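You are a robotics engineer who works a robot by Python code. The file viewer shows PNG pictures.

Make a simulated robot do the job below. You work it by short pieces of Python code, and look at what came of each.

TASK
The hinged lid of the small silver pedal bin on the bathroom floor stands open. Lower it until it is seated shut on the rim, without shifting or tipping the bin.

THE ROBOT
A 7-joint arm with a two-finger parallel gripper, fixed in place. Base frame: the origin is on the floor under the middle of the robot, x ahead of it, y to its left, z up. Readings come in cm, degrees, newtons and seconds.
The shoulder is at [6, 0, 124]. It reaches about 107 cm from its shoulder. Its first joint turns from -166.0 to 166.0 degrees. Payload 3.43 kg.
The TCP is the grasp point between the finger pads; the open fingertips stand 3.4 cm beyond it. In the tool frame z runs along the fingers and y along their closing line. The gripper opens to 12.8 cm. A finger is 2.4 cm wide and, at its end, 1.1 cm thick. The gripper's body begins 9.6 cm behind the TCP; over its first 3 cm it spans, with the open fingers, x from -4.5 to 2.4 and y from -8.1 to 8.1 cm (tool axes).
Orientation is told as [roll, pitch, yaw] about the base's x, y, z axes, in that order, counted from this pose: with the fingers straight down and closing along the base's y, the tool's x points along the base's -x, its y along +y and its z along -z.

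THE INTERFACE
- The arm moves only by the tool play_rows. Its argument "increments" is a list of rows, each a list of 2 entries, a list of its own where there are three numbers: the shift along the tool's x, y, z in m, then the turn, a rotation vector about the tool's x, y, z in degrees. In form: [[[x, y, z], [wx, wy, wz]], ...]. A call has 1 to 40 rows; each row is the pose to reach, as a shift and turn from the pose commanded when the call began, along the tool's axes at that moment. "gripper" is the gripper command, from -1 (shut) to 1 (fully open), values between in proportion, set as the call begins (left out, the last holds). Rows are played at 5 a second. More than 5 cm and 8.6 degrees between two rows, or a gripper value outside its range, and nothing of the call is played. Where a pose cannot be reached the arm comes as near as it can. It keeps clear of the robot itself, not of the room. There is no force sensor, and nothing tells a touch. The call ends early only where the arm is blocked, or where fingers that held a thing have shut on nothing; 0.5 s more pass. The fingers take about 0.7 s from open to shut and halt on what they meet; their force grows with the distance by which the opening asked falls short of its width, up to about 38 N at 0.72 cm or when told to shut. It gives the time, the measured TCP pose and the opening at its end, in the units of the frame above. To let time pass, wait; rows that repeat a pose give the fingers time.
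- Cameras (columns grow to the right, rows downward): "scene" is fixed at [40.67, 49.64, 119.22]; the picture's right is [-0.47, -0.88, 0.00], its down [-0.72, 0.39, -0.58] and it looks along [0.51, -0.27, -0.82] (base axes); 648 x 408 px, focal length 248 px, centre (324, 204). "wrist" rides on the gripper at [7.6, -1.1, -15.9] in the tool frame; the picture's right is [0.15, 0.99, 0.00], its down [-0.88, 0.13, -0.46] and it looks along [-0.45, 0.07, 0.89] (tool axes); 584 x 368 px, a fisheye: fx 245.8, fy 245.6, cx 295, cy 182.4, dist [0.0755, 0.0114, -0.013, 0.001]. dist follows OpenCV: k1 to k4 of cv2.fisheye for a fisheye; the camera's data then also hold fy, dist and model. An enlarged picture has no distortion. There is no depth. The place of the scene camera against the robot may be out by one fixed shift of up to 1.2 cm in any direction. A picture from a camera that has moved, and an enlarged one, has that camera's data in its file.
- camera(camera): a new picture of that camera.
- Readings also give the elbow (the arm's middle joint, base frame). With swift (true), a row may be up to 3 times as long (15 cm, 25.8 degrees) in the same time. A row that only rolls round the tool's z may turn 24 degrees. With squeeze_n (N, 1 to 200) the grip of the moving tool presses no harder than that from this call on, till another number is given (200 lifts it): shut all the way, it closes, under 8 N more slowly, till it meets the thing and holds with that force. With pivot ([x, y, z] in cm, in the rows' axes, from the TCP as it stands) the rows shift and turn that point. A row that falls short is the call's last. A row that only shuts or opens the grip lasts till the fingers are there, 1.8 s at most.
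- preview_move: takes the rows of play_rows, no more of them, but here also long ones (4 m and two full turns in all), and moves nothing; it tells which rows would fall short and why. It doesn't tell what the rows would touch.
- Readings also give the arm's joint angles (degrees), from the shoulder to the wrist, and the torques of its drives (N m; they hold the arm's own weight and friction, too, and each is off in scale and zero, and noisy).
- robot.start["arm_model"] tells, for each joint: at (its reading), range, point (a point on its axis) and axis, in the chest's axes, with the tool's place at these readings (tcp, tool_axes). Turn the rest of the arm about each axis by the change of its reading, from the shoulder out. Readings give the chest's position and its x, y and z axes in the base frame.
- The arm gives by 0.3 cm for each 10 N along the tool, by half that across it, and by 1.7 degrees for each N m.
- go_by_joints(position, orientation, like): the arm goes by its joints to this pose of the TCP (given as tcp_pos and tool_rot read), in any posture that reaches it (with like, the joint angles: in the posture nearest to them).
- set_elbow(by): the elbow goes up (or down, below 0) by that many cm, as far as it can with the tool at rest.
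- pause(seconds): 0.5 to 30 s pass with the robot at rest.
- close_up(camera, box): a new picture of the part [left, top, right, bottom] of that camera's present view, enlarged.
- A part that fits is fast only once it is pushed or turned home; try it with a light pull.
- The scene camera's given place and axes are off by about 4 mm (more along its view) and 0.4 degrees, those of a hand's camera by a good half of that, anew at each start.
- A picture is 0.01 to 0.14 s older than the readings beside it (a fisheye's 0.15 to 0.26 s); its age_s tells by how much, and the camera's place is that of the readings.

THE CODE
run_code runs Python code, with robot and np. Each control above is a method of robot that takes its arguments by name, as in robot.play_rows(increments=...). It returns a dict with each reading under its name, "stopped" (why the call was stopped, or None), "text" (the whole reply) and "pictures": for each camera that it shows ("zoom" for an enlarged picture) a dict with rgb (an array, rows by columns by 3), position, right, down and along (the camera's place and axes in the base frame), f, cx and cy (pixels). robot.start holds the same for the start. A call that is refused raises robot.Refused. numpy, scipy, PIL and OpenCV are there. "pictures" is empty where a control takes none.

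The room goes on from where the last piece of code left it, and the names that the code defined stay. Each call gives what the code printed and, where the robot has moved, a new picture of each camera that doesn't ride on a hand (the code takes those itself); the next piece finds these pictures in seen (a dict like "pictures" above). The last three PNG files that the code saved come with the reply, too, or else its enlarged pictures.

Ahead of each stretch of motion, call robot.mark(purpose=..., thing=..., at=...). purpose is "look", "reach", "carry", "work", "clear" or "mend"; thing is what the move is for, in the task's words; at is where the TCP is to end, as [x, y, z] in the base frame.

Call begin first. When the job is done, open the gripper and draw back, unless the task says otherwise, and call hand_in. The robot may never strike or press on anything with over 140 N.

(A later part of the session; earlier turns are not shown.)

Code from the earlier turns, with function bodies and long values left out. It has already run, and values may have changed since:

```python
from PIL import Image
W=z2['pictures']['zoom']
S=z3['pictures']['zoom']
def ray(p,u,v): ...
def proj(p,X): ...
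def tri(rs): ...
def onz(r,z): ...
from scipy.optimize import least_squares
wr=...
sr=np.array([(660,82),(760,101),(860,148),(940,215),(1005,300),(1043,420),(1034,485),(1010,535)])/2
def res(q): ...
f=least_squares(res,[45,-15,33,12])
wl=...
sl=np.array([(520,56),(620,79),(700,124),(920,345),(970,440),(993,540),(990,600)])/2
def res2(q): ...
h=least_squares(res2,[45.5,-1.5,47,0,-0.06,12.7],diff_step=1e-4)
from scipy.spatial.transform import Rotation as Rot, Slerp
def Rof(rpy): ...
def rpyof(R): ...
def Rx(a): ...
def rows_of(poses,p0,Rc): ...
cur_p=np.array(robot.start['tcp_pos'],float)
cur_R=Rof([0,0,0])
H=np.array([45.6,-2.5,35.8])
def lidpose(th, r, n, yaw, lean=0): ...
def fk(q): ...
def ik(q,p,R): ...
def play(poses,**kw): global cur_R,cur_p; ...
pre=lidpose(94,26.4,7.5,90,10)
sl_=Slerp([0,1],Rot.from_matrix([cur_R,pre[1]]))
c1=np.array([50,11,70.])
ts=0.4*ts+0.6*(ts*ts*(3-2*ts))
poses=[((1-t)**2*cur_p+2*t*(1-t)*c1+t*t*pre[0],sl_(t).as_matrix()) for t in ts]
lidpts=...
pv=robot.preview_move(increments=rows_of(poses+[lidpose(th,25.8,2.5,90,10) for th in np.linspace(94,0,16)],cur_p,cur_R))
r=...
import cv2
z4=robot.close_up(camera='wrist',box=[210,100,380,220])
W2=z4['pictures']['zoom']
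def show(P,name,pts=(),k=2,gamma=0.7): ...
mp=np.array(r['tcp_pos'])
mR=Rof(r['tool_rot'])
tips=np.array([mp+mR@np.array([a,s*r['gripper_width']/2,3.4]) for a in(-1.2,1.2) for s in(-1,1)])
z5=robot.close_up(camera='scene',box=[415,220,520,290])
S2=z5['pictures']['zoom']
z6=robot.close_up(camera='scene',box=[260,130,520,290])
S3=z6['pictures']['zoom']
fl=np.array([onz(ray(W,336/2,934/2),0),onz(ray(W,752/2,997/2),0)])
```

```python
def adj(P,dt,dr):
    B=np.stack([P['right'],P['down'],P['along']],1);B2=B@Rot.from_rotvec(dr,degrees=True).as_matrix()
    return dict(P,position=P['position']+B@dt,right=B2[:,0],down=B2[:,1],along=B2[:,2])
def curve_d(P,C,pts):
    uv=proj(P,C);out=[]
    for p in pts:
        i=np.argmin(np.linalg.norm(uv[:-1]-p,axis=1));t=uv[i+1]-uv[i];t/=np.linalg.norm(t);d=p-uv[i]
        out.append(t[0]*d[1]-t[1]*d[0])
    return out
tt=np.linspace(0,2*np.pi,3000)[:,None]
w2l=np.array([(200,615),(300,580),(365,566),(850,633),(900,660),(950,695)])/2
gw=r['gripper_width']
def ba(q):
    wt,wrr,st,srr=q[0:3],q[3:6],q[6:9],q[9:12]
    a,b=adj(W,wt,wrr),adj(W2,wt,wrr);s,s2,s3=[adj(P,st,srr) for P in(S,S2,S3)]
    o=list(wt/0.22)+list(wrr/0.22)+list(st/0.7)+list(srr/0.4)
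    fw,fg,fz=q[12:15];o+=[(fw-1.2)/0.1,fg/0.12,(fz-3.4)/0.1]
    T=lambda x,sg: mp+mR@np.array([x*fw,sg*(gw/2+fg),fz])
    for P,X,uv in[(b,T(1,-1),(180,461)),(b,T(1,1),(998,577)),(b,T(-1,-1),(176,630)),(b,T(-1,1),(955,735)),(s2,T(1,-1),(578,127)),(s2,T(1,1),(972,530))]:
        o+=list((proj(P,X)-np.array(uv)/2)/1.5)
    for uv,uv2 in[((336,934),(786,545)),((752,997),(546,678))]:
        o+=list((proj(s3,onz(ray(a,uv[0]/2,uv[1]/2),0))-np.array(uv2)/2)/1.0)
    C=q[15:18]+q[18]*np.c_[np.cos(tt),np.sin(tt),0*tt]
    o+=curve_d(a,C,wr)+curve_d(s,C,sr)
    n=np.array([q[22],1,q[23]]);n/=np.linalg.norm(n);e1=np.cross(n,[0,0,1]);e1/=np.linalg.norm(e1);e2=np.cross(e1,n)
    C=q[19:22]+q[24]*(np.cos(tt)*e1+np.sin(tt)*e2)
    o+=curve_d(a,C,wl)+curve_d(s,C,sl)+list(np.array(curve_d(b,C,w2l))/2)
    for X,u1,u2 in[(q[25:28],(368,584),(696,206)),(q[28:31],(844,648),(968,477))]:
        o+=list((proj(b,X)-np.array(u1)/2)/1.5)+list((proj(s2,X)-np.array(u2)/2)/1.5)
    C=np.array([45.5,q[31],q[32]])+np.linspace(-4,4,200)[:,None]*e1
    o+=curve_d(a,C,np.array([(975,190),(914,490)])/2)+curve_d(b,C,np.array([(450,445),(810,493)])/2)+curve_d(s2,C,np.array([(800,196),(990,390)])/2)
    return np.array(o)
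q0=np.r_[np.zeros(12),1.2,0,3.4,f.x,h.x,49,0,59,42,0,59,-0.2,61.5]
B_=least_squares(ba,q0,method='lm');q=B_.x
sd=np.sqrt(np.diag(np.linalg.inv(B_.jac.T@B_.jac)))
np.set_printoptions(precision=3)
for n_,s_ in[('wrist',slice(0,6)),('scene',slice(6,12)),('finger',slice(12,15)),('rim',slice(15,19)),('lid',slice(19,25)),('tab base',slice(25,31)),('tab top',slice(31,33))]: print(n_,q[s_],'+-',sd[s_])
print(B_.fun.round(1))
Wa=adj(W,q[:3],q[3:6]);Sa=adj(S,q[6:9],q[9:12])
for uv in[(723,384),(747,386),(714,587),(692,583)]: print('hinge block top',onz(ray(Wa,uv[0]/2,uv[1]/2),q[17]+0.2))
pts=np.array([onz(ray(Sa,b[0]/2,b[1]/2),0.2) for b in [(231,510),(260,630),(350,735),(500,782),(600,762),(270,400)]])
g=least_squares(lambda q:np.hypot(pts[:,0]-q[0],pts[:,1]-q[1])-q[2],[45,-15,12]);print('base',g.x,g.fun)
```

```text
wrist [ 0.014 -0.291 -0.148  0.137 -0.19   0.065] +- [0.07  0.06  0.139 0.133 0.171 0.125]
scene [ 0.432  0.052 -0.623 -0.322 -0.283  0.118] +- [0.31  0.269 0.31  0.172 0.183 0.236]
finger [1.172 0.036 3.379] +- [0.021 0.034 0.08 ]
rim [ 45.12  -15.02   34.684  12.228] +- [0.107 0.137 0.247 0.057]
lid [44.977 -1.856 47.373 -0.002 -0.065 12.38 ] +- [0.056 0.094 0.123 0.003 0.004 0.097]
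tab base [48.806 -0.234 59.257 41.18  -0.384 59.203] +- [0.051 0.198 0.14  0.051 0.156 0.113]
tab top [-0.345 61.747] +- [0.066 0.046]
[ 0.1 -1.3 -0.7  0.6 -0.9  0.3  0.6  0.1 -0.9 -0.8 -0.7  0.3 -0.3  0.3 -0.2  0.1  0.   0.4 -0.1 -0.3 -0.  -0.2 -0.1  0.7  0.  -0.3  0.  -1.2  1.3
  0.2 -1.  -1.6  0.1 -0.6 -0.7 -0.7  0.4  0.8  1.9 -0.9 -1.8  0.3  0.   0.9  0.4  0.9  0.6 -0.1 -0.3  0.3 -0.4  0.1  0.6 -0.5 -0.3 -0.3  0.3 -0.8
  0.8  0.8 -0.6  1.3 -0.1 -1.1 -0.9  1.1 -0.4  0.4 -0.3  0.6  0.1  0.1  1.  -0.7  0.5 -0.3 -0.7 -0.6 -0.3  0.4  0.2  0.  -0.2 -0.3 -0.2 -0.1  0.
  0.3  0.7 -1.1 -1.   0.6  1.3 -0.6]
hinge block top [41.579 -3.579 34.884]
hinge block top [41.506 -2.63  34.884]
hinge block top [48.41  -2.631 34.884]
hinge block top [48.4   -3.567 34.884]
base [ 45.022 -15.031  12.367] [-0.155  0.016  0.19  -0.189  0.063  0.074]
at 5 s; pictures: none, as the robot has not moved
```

```python
H=np.array([45.0,-2.7,35.07]);TH=93.7;RG,NG=26.25,2.5
gp=lidpose(TH,RG,NG,90,10)
sl_=Slerp([0,1],Rot.from_matrix([cur_R,gp[1]]))
robot.mark(purpose='reach',thing='lid of the pedal bin',at=gp[0].tolist())
r=play([(cur_p+(gp[0]-cur_p)*t,sl_(t).as_matrix()) for t in(0.22,0.55,0.85,1)])
r=play([gp],gripper=-1,squeeze_n=8)
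z=robot.close_up(camera='wrist',box=[210,110,380,250]);G0=z['pictures']['zoom'];show(G0,'g0.png')
```

```text
clock: 6.2
tcp_pos: [44.9, 1.42, 61.08]
tool_rot: [-0.6, 84.0, 89.5]
gripper_width: 10.59
joint angles: [-79.1, 27.4, 86.8, 55.3, -111.8, -95.2, -60.0]
joint torques: [0.35, 15.53, -4.89, 6.17, -1.36, -0.94, -0.01]
elbow: [13.88, 19.22, 85.44]
joints allow a turn about the tool's z of: [230.0, -120.0]
chest position: [5.96, 0.03, 124.1]
chest axes: [[1.0, 0.0, 0.0001], [0.0, 1.0, 0.0], [-0.0001, 0.0, 1.0]]
aim [45.     1.489 61.104] [-0.  83.7 90. ] stopped None
clock: 8.5
tcp_pos: [44.86, 1.41, 61.11]
tool_rot: [-0.8, 83.9, 89.1]
gripper_width: 7.55
joint angles: [-79.2, 27.3, 86.8, 55.3, -111.7, -95.3, -60.0]
joint torques: [1.0, 15.77, -5.65, 5.85, -1.66, 0.05, 0.12]
elbow: [13.89, 18.98, 85.54]
joints allow a turn about the tool's z of: [230.0, -120.0]
chest position: [5.95, 0.03, 124.11]
chest axes: [[1.0, 0.0, 0.0002], [0.0, 1.0, -0.0001], [-0.0002, 0.0001, 1.0]]
aim [45.     1.489 61.104] [-0.  83.7 90. ] stopped None
at 9 s; pictures: scene, g0.png
```

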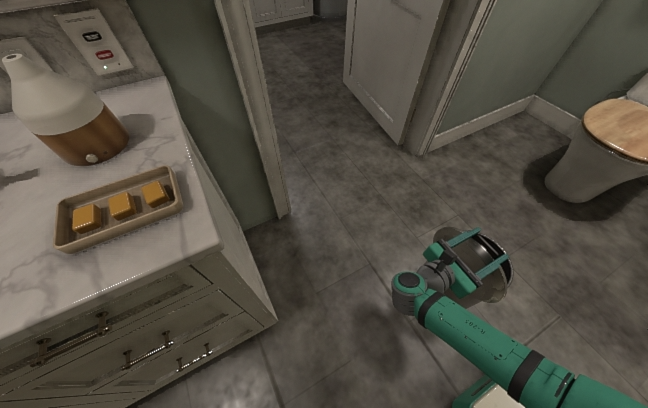

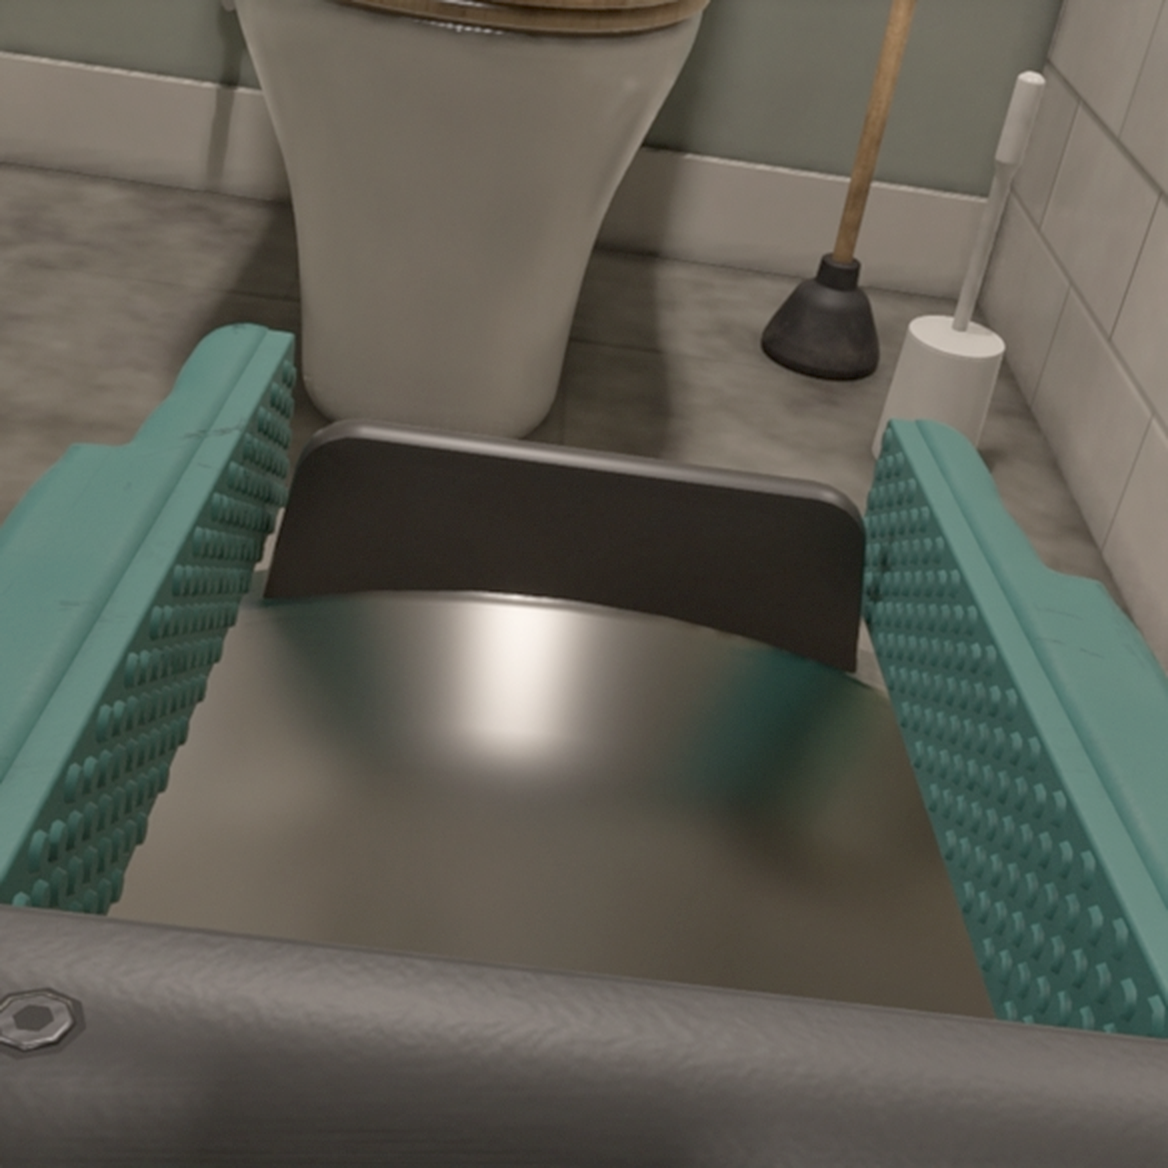

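```python
def arc(a,b,n):
    t=np.linspace(0,1,n+1)[1:];t=0.45*t+0.55*t*t*(3-2*t)
    return [lidpose(a+(b-a)*s,RG,NG,90,10) for s in t]
pv=robot.preview_move(increments=rows_of(arc(TH,0,30),cur_p,cur_R));print(pv['text'])
if 'every row' in pv['text']:
    robot.mark(purpose='work',thing='lid of the pedal bin',at=lidpose(0,RG,NG,90,10)[0].tolist())
    r=play(arc(TH,62,11))
    z=robot.close_up(camera='wrist',box=[210,110,380,250]);G1=z['pictures']['zoom'];show(G1,'g1.png',k=1)
    t_=np.linspace(0,6.28,60)[:,None]
    rimpts=q[15:18]+q[18]*np.c_[np.cos(t_),np.sin(t_),0*t_];basepts=np.r_[g.x[:2],0.2]+g.x[2]*np.c_[np.cos(t_),np.sin(t_),0*t_]
    z=robot.close_up(camera='scene',box=[410,220,520,320]);show(adj(z['pictures']['zoom'],q[6:9],q[9:12]),'s1.png',[(rimpts,(255,0,0)),(basepts,(255,255,0))])
```

```text
every row is in reach
clock: 11.1
tcp_pos: [44.99, -12.75, 59.52]
tool_rot: [0.2, 51.7, 90.1]
gripper_width: 7.53
joint angles: [-92.9, 25.0, 112.5, 91.7, -75.4, -71.1, -95.3]
joint torques: [-0.46, 7.25, -7.22, 8.7, -1.36, 0.88, 0.15]
elbow: [8.78, 16.98, 83.96]
joints allow a turn about the tool's z of: [270.0, -80.0]
chest position: [5.95, 0.03, 124.11]
chest axes: [[1.0, 0.0, 0.0001], [0.0, 1.0, 0.0], [-0.0001, 0.0, 1.0]]
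aim [ 45.    -12.816  59.421] [-0. 52. 90.] stopped None
at 11 s; pictures: scene, g1.png, s1.png
```

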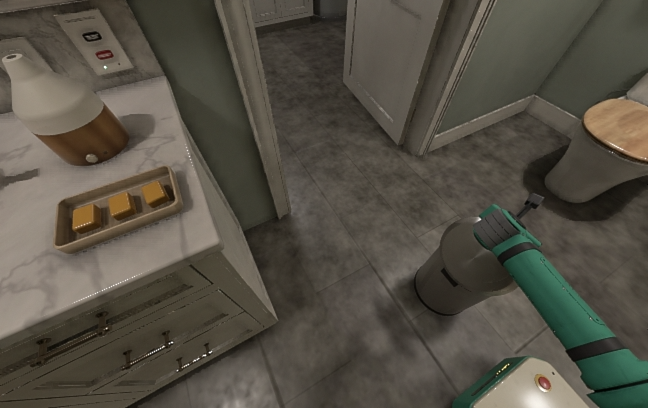

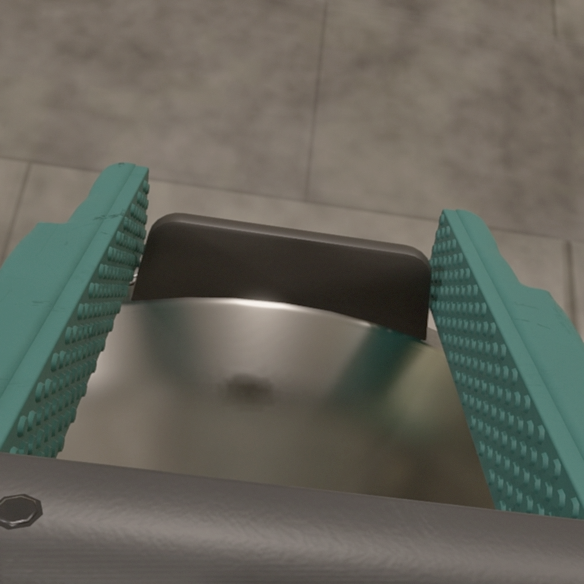

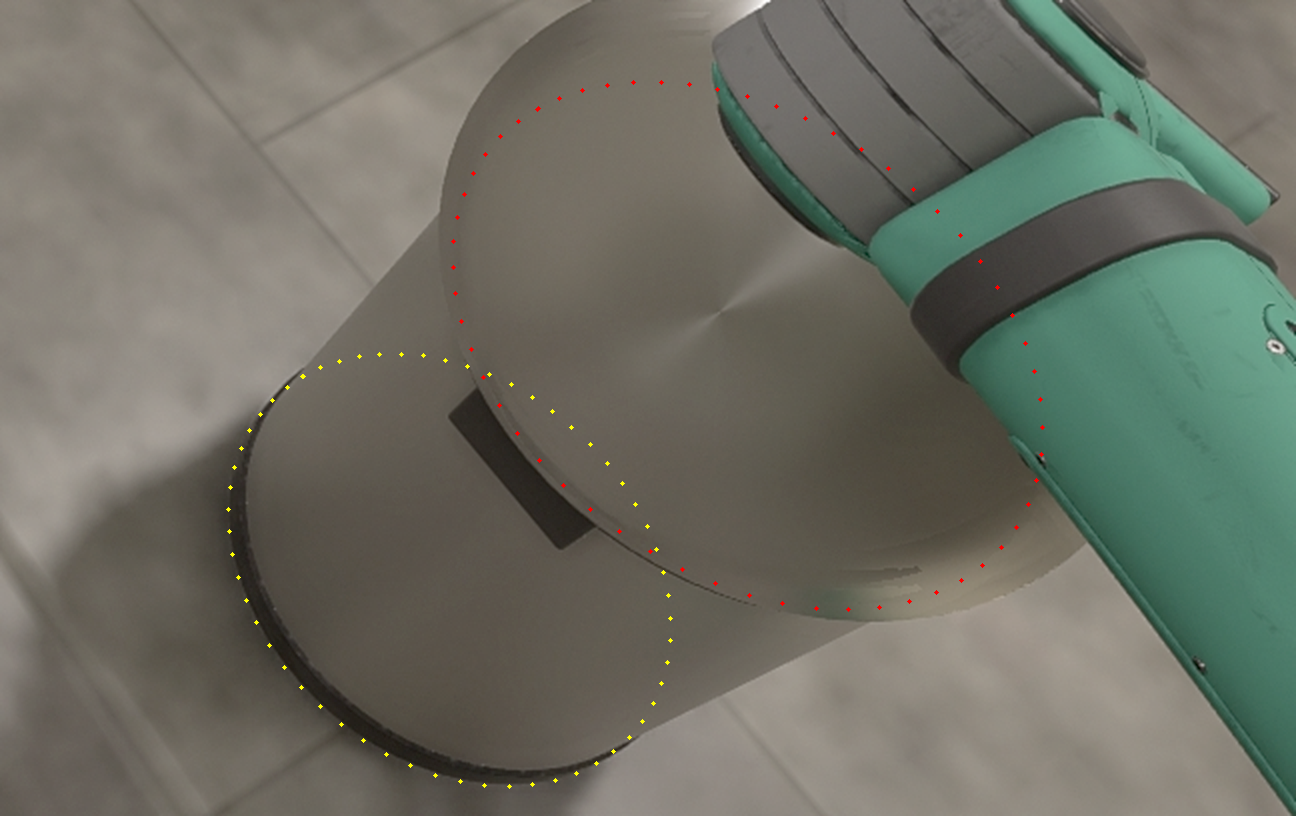

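```python
ps=arc(62,-0.4,20)
pv=robot.preview_move(increments=rows_of(ps,cur_p,cur_R));print(pv['text'])
if 'every row' in pv['text']:
    robot.mark(purpose='work',thing='lid of the pedal bin',at=ps[-1][0].tolist())
    r=play(ps)
    z=robot.close_up(camera='wrist',box=[210,110,380,250]);G2=z['pictures']['zoom'];show(G2,'g2.png',k=2)
    z=robot.close_up(camera='scene',box=[410,220,520,320]);show(adj(z['pictures']['zoom'],q[6:9],q[9:12]),'s2.png',[(rimpts,(255,0,0)),(basepts,(255,255,0))])
```

```text
every row is in reach
clock: 15.4
tcp_pos: [45.11, -29.07, 37.47]
tool_rot: [-0.1, -10.0, 90.2]
gripper_width: 7.54
joint angles: [14.9, 30.7, 69.4, 36.6, -30.1, -63.1, -151.6]
joint torques: [-1.55, 19.68, -3.26, 2.65, 0.19, -1.2, 0.02]
elbow: [27.69, -9.75, 87.12]
joints allow a turn about the tool's z of: [330.0, -20.0]
chest position: [5.96, 0.02, 124.1]
chest axes: [[1.0, 0.0, 0.0001], [0.0, 1.0, 0.0001], [-0.0001, -0.0001, 1.0]]
aim [ 45.    -28.967  37.387] [  0.  -10.4  90. ] stopped None
at 15 s; pictures: scene, g2.png, s2.png
```

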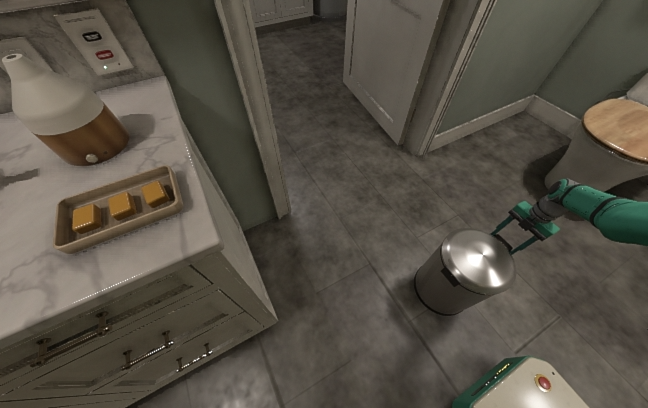

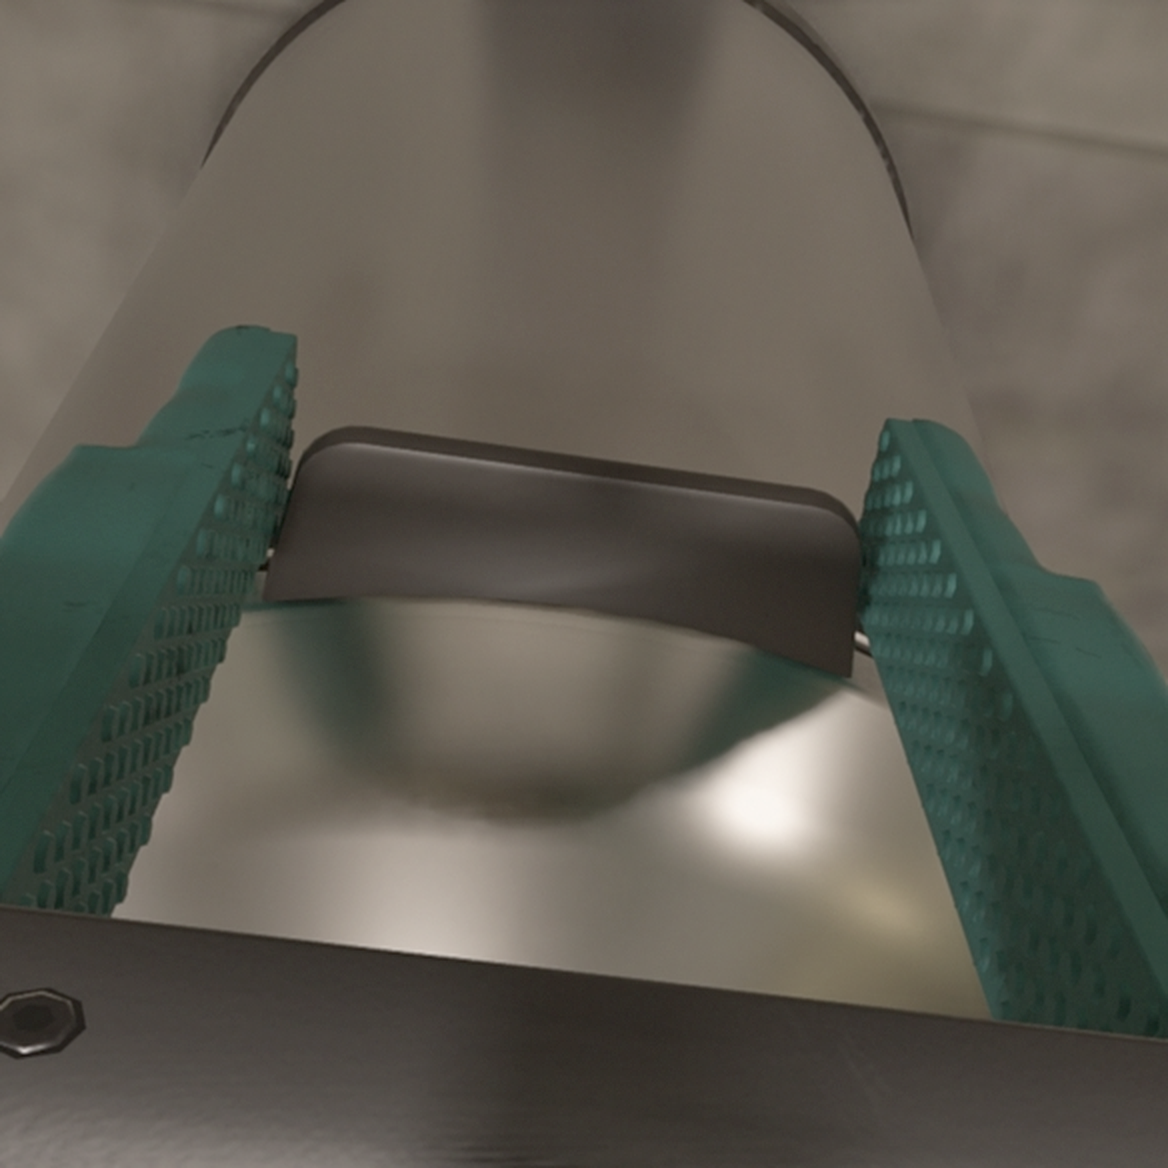

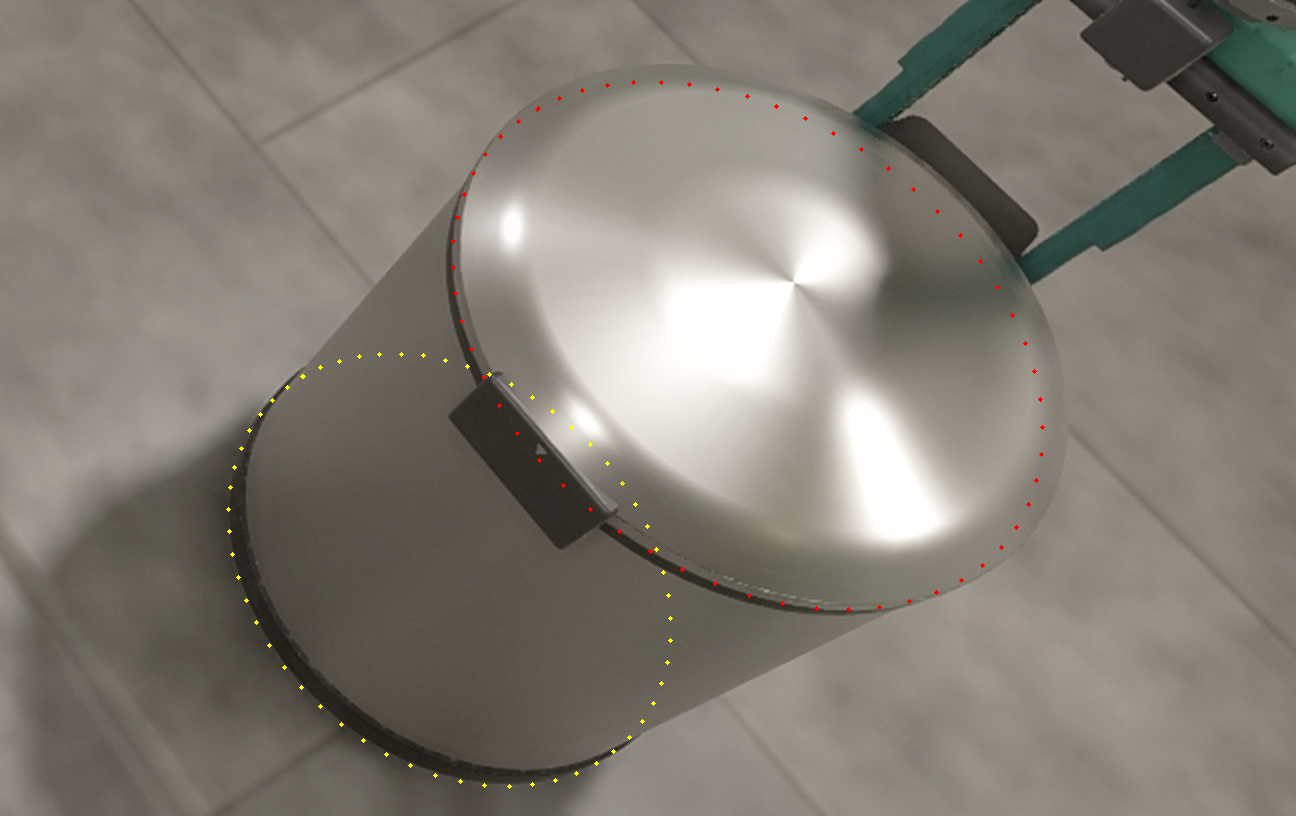

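```python
w=robot.camera(camera='wrist');show(w['pictures']['wrist'],'w3.png')
z=robot.close_camera=None
z=robot.close_up(camera='wrist',box=[310,160,370,215]);show(z['pictures']['zoom'],'g3.png');print(z['pictures']['zoom']['f'])
z=robot.close_up(camera='wrist',box=[120,160,220,240]);show(z['pictures']['zoom'],'g4.png')
```

```text
2178.6
at 15 s; pictures: w3.png, g3.png, g4.png
```

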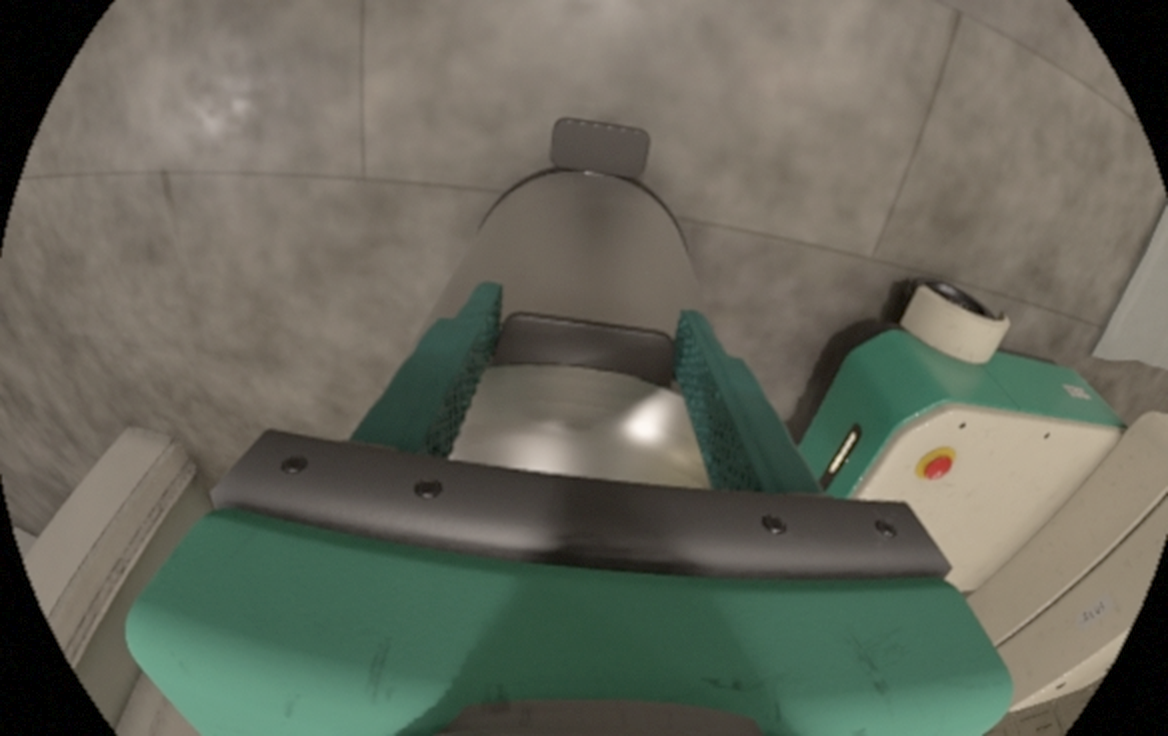

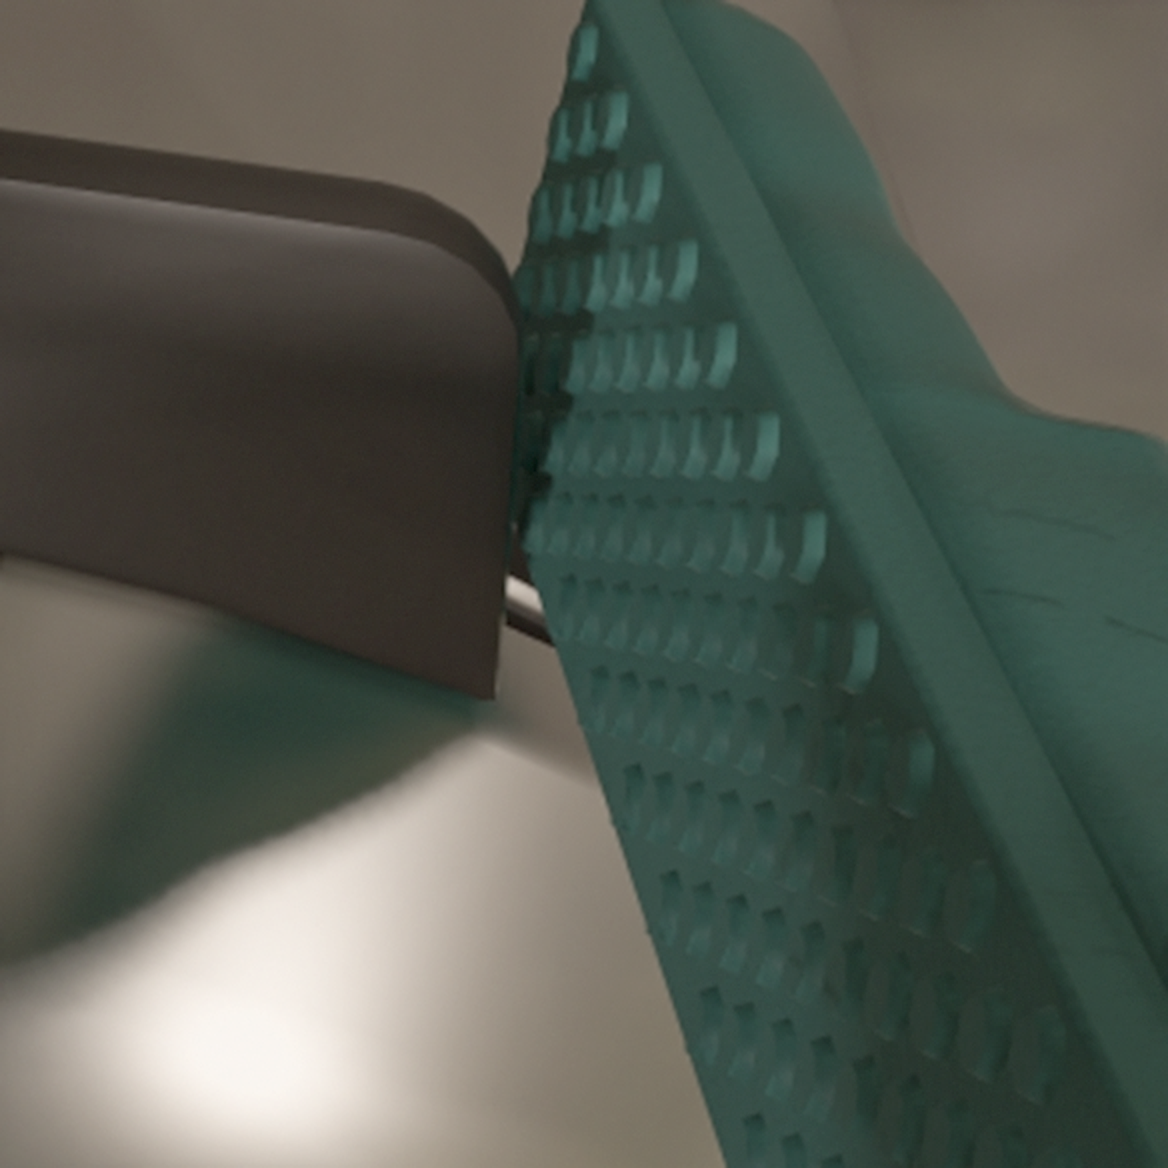

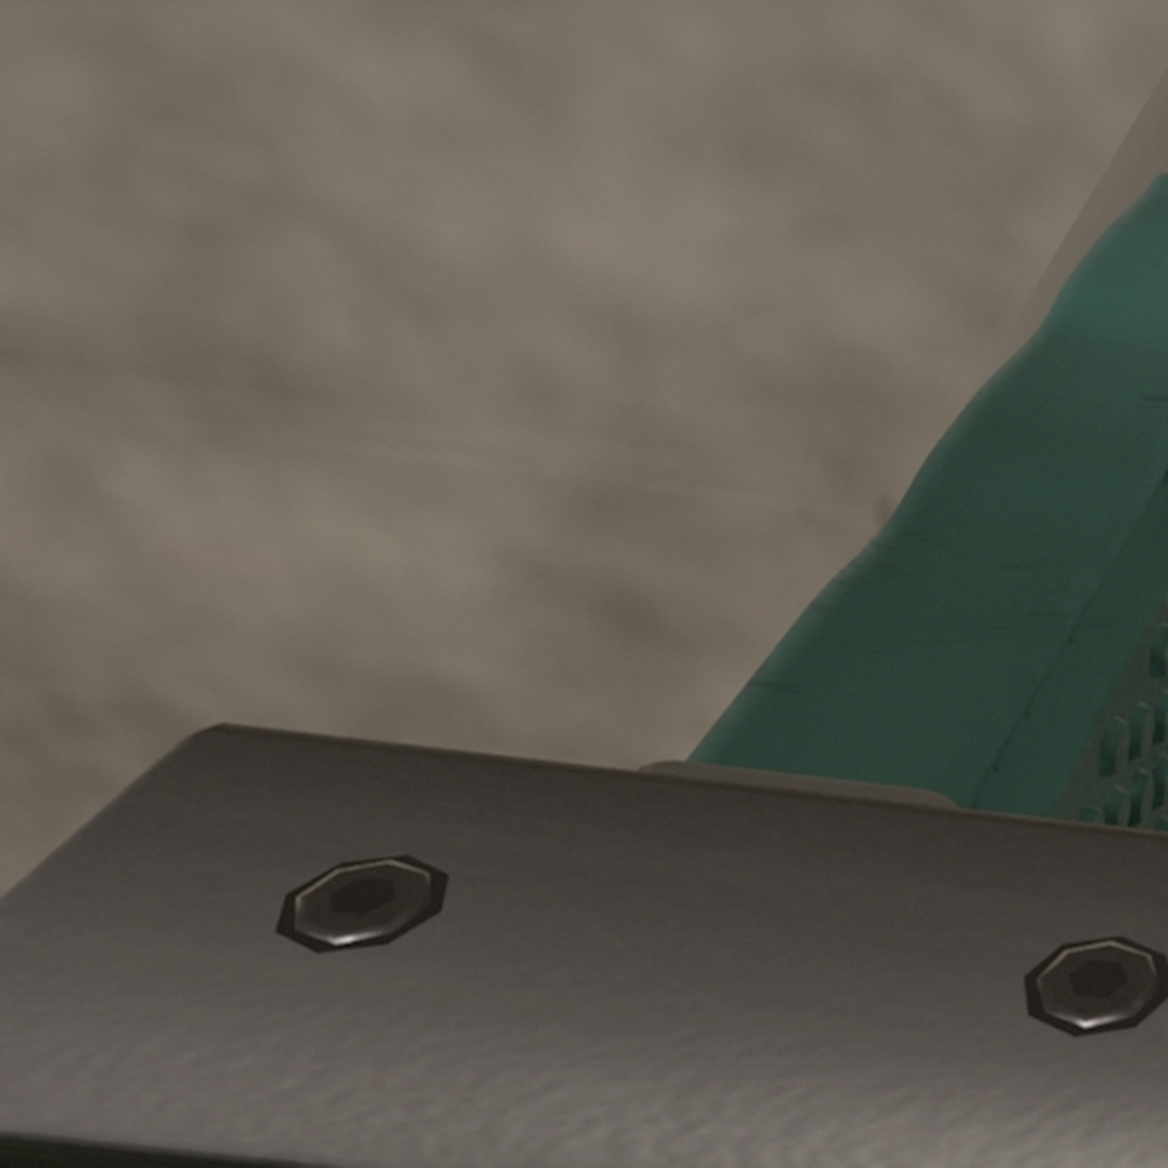

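```python
del robot.close_camera
ps=[lidpose(t,RG,NG,90,10) for t in(-1.1,-1.7)]
robot.mark(purpose='work',thing='lid of the pedal bin',at=ps[-1][0].tolist())
r=play(ps)
z=robot.close_up(camera='wrist',box=[310,160,370,215]);show(z['pictures']['zoom'],'g3.png')
z=robot.close_up(camera='scene',box=[410,220,520,320]);SP=z['pictures']['zoom'];show(adj(SP,q[6:9],q[9:12]),'s2.png',[(rimpts,(255,0,0)),(basepts,(255,255,0))])
```

```text
clock: 16.1
tcp_pos: [45.07, -29.11, 36.97]
tool_rot: [-0.1, -11.5, 90.1]
gripper_width: 7.54
joint angles: [19.5, 32.1, 68.1, 31.4, -32.0, -61.6, -151.5]
joint torques: [-1.83, 19.5, -2.38, 2.68, 0.22, -0.84, 0.03]
elbow: [27.68, -11.72, 87.85]
joints allow a turn about the tool's z of: [330.0, -20.0]
chest position: [5.96, 0.01, 124.1]
chest axes: [[1.0, 0.0, 0.0001], [0.0, 1.0, 0.0002], [-0.0001, -0.0002, 1.0]]
aim [ 45.    -29.013  36.79 ] [  0.  -11.7  90. ] stopped None
at 16 s; pictures: scene, g3.png, s2.png
```

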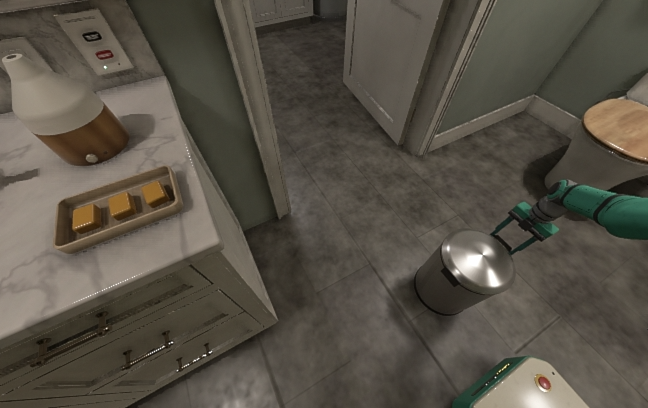

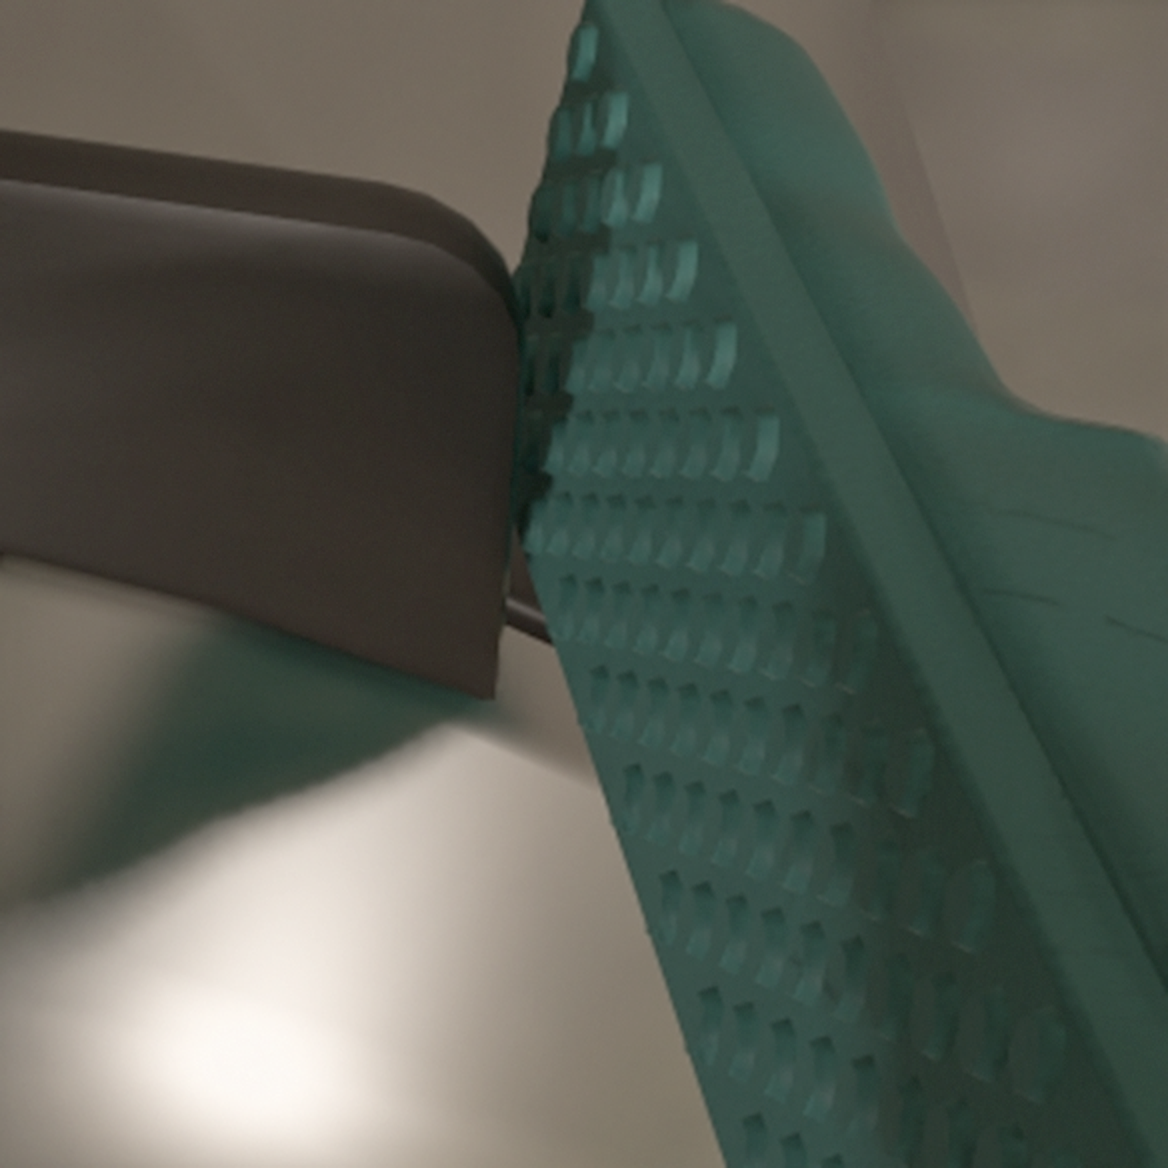

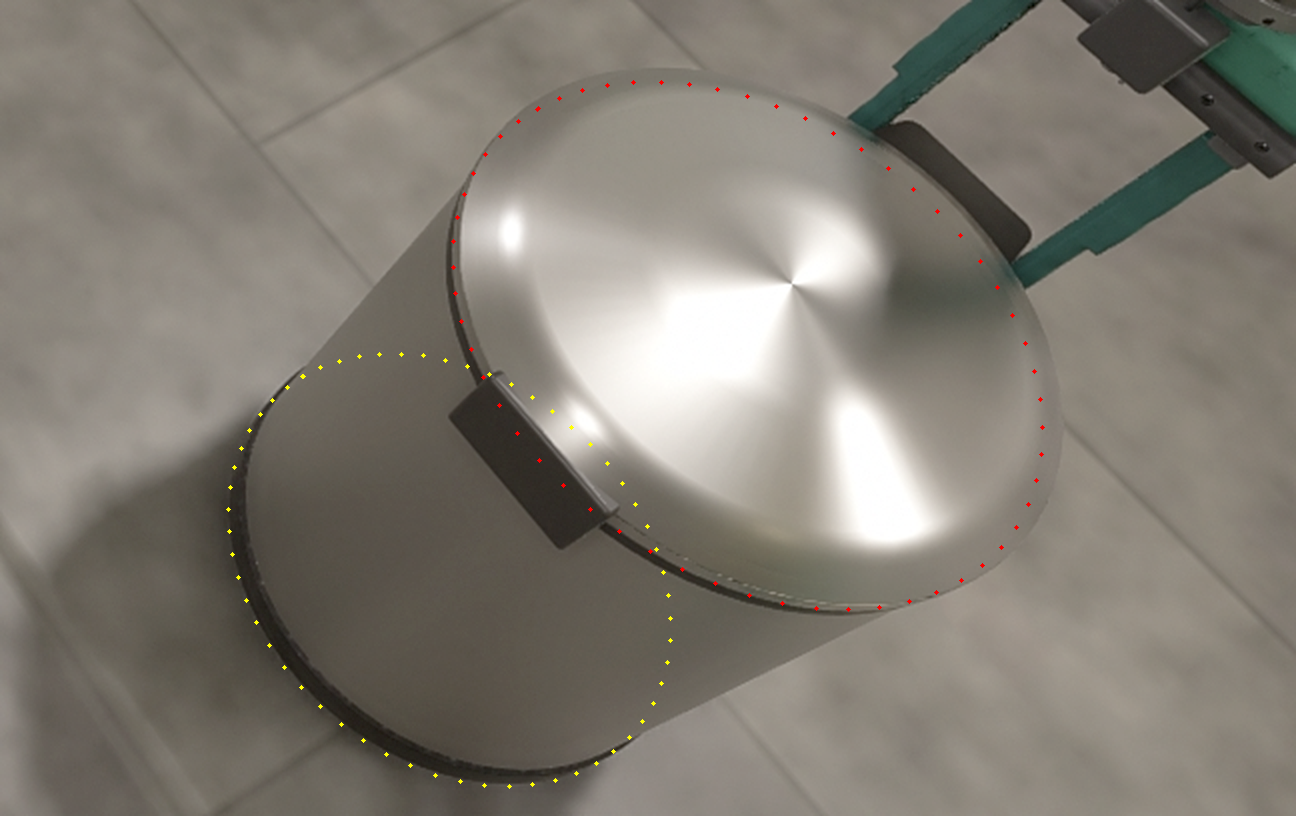

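```python
end_p=cur_p+np.array([0,-4,15.])
robot.mark(purpose='clear',thing='lid of the pedal bin',at=end_p.tolist())
r=play([(cur_p,cur_R)],gripper=1)
z=robot.close_up(camera='wrist',box=[310,160,370,215]);show(z['pictures']['zoom'],'g3.png')
z=robot.close_up(camera='wrist',box=[195,110,395,250]);G5=z['pictures']['zoom'];show(G5,'g5.png')
```

```text
clock: 17.0
tcp_pos: [44.98, -29.0, 36.83]
tool_rot: [-0.1, -11.6, 90.1]
gripper_width: 12.78
joint angles: [19.5, 32.1, 68.2, 31.2, -32.1, -61.5, -151.6]
joint torques: [-0.28, 21.89, -2.65, 4.16, -0.05, -0.42, 0.04]
elbow: [27.68, -11.72, 87.85]
joints allow a turn about the tool's z of: [330.0, -20.0]
chest position: [5.96, 0.02, 124.1]
chest axes: [[1.0, 0.0, 0.0001], [0.0, 1.0, 0.0001], [-0.0001, -0.0001, 1.0]]
aim [ 45.    -29.013  36.79 ] [  0.  -11.7  90. ] stopped None
at 17 s; pictures: scene, g3.png, g5.png
```

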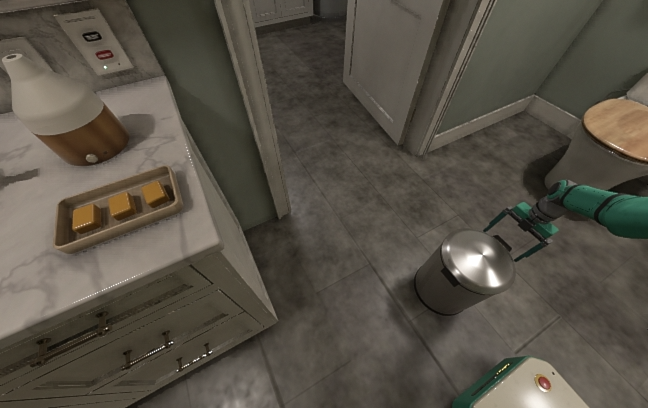

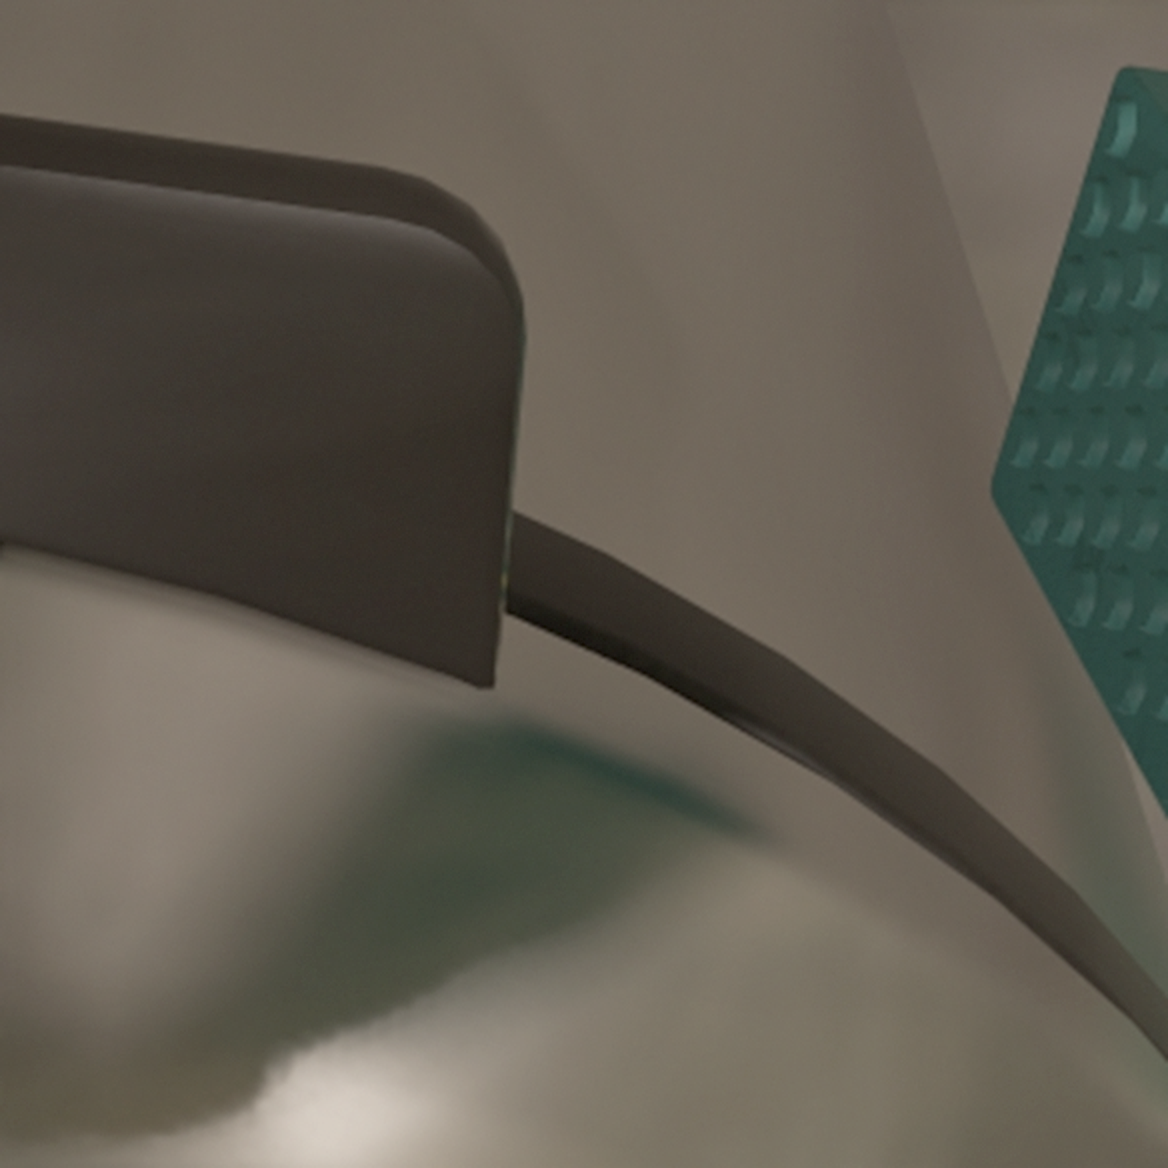

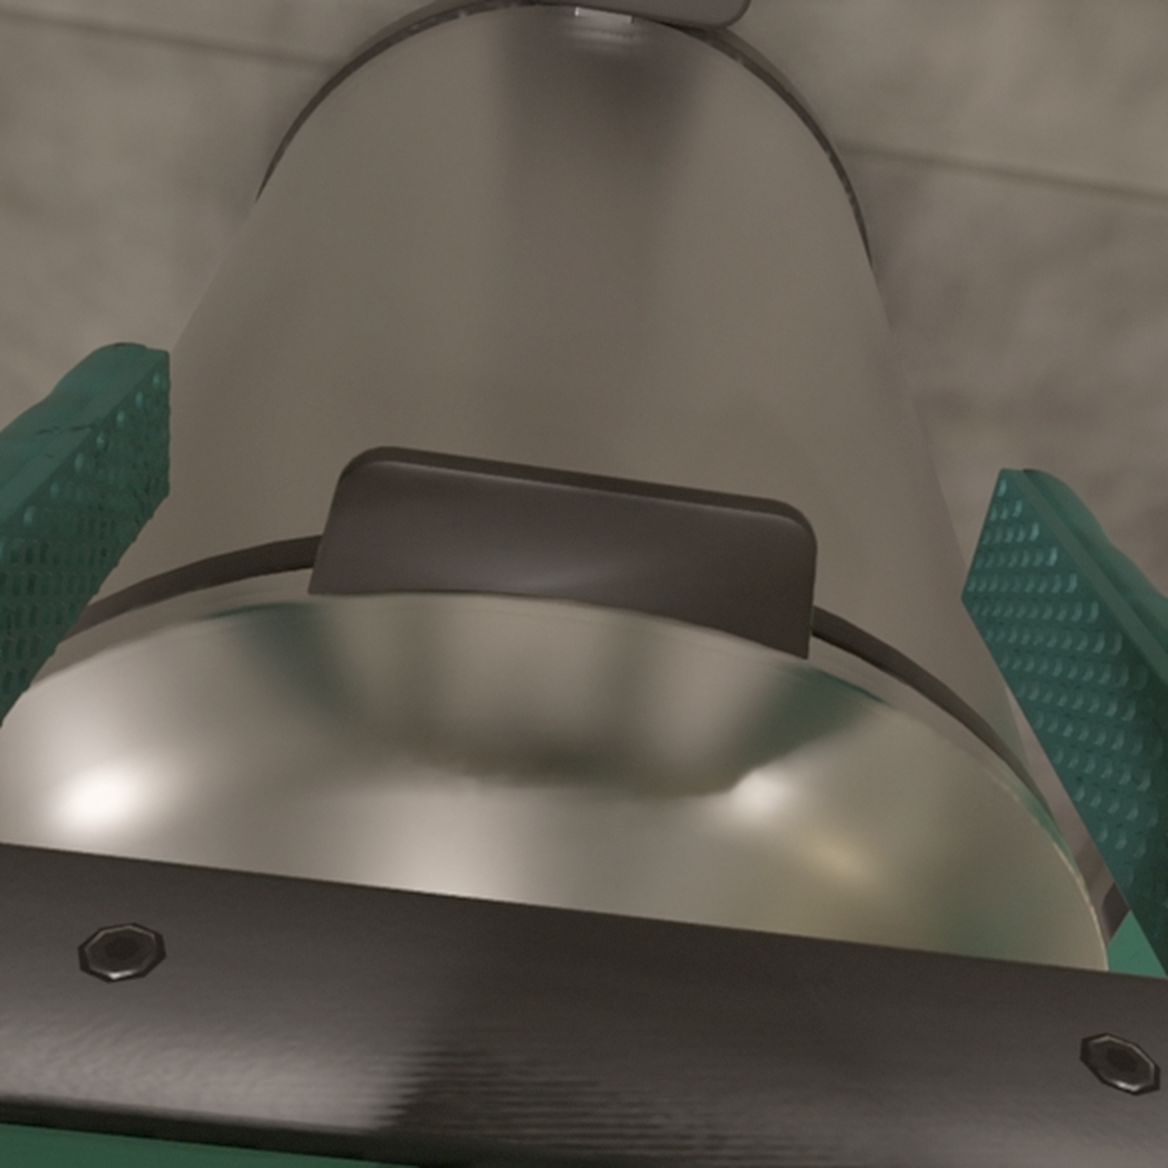

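```python
robot.mark(purpose='clear',thing='lid of the pedal bin',at=end_p.tolist())
r=play([(cur_p+(end_p-cur_p)*t,cur_R) for t in(0.12,0.34,0.6,0.85,1)])
z=robot.close_up(camera='scene',box=[410,220,520,320]);SE=z['pictures']['zoom'];show(adj(SE,q[6:9],q[9:12]),'s3.png',[(basepts,(255,255,0))])
z=robot.close_up(camera='wrist',box=[195,90,395,250]);show(z['pictures']['zoom'],'g6.png')
```

```text
clock: 18.5
tcp_pos: [45.05, -33.07, 51.78]
tool_rot: [-0.2, -11.5, 90.1]
gripper_width: 12.78
joint angles: [1.1, 30.8, 75.2, 68.6, -25.9, -89.7, -158.3]
joint torques: [0.33, 19.66, -5.91, 6.98, -0.07, -0.48, 0.09]
elbow: [28.93, -4.31, 87.13]
joints allow a turn about the tool's z of: [350.0, -20.0]
chest position: [5.96, 0.02, 124.1]
chest axes: [[1.0, 0.0, 0.0001], [0.0, 1.0, 0.0001], [-0.0001, -0.0001, 1.0]]
aim [ 45.    -33.013  51.79 ] [  0.  -11.7  90. ] stopped None
at 18 s; pictures: scene, s3.png, g6.png
```

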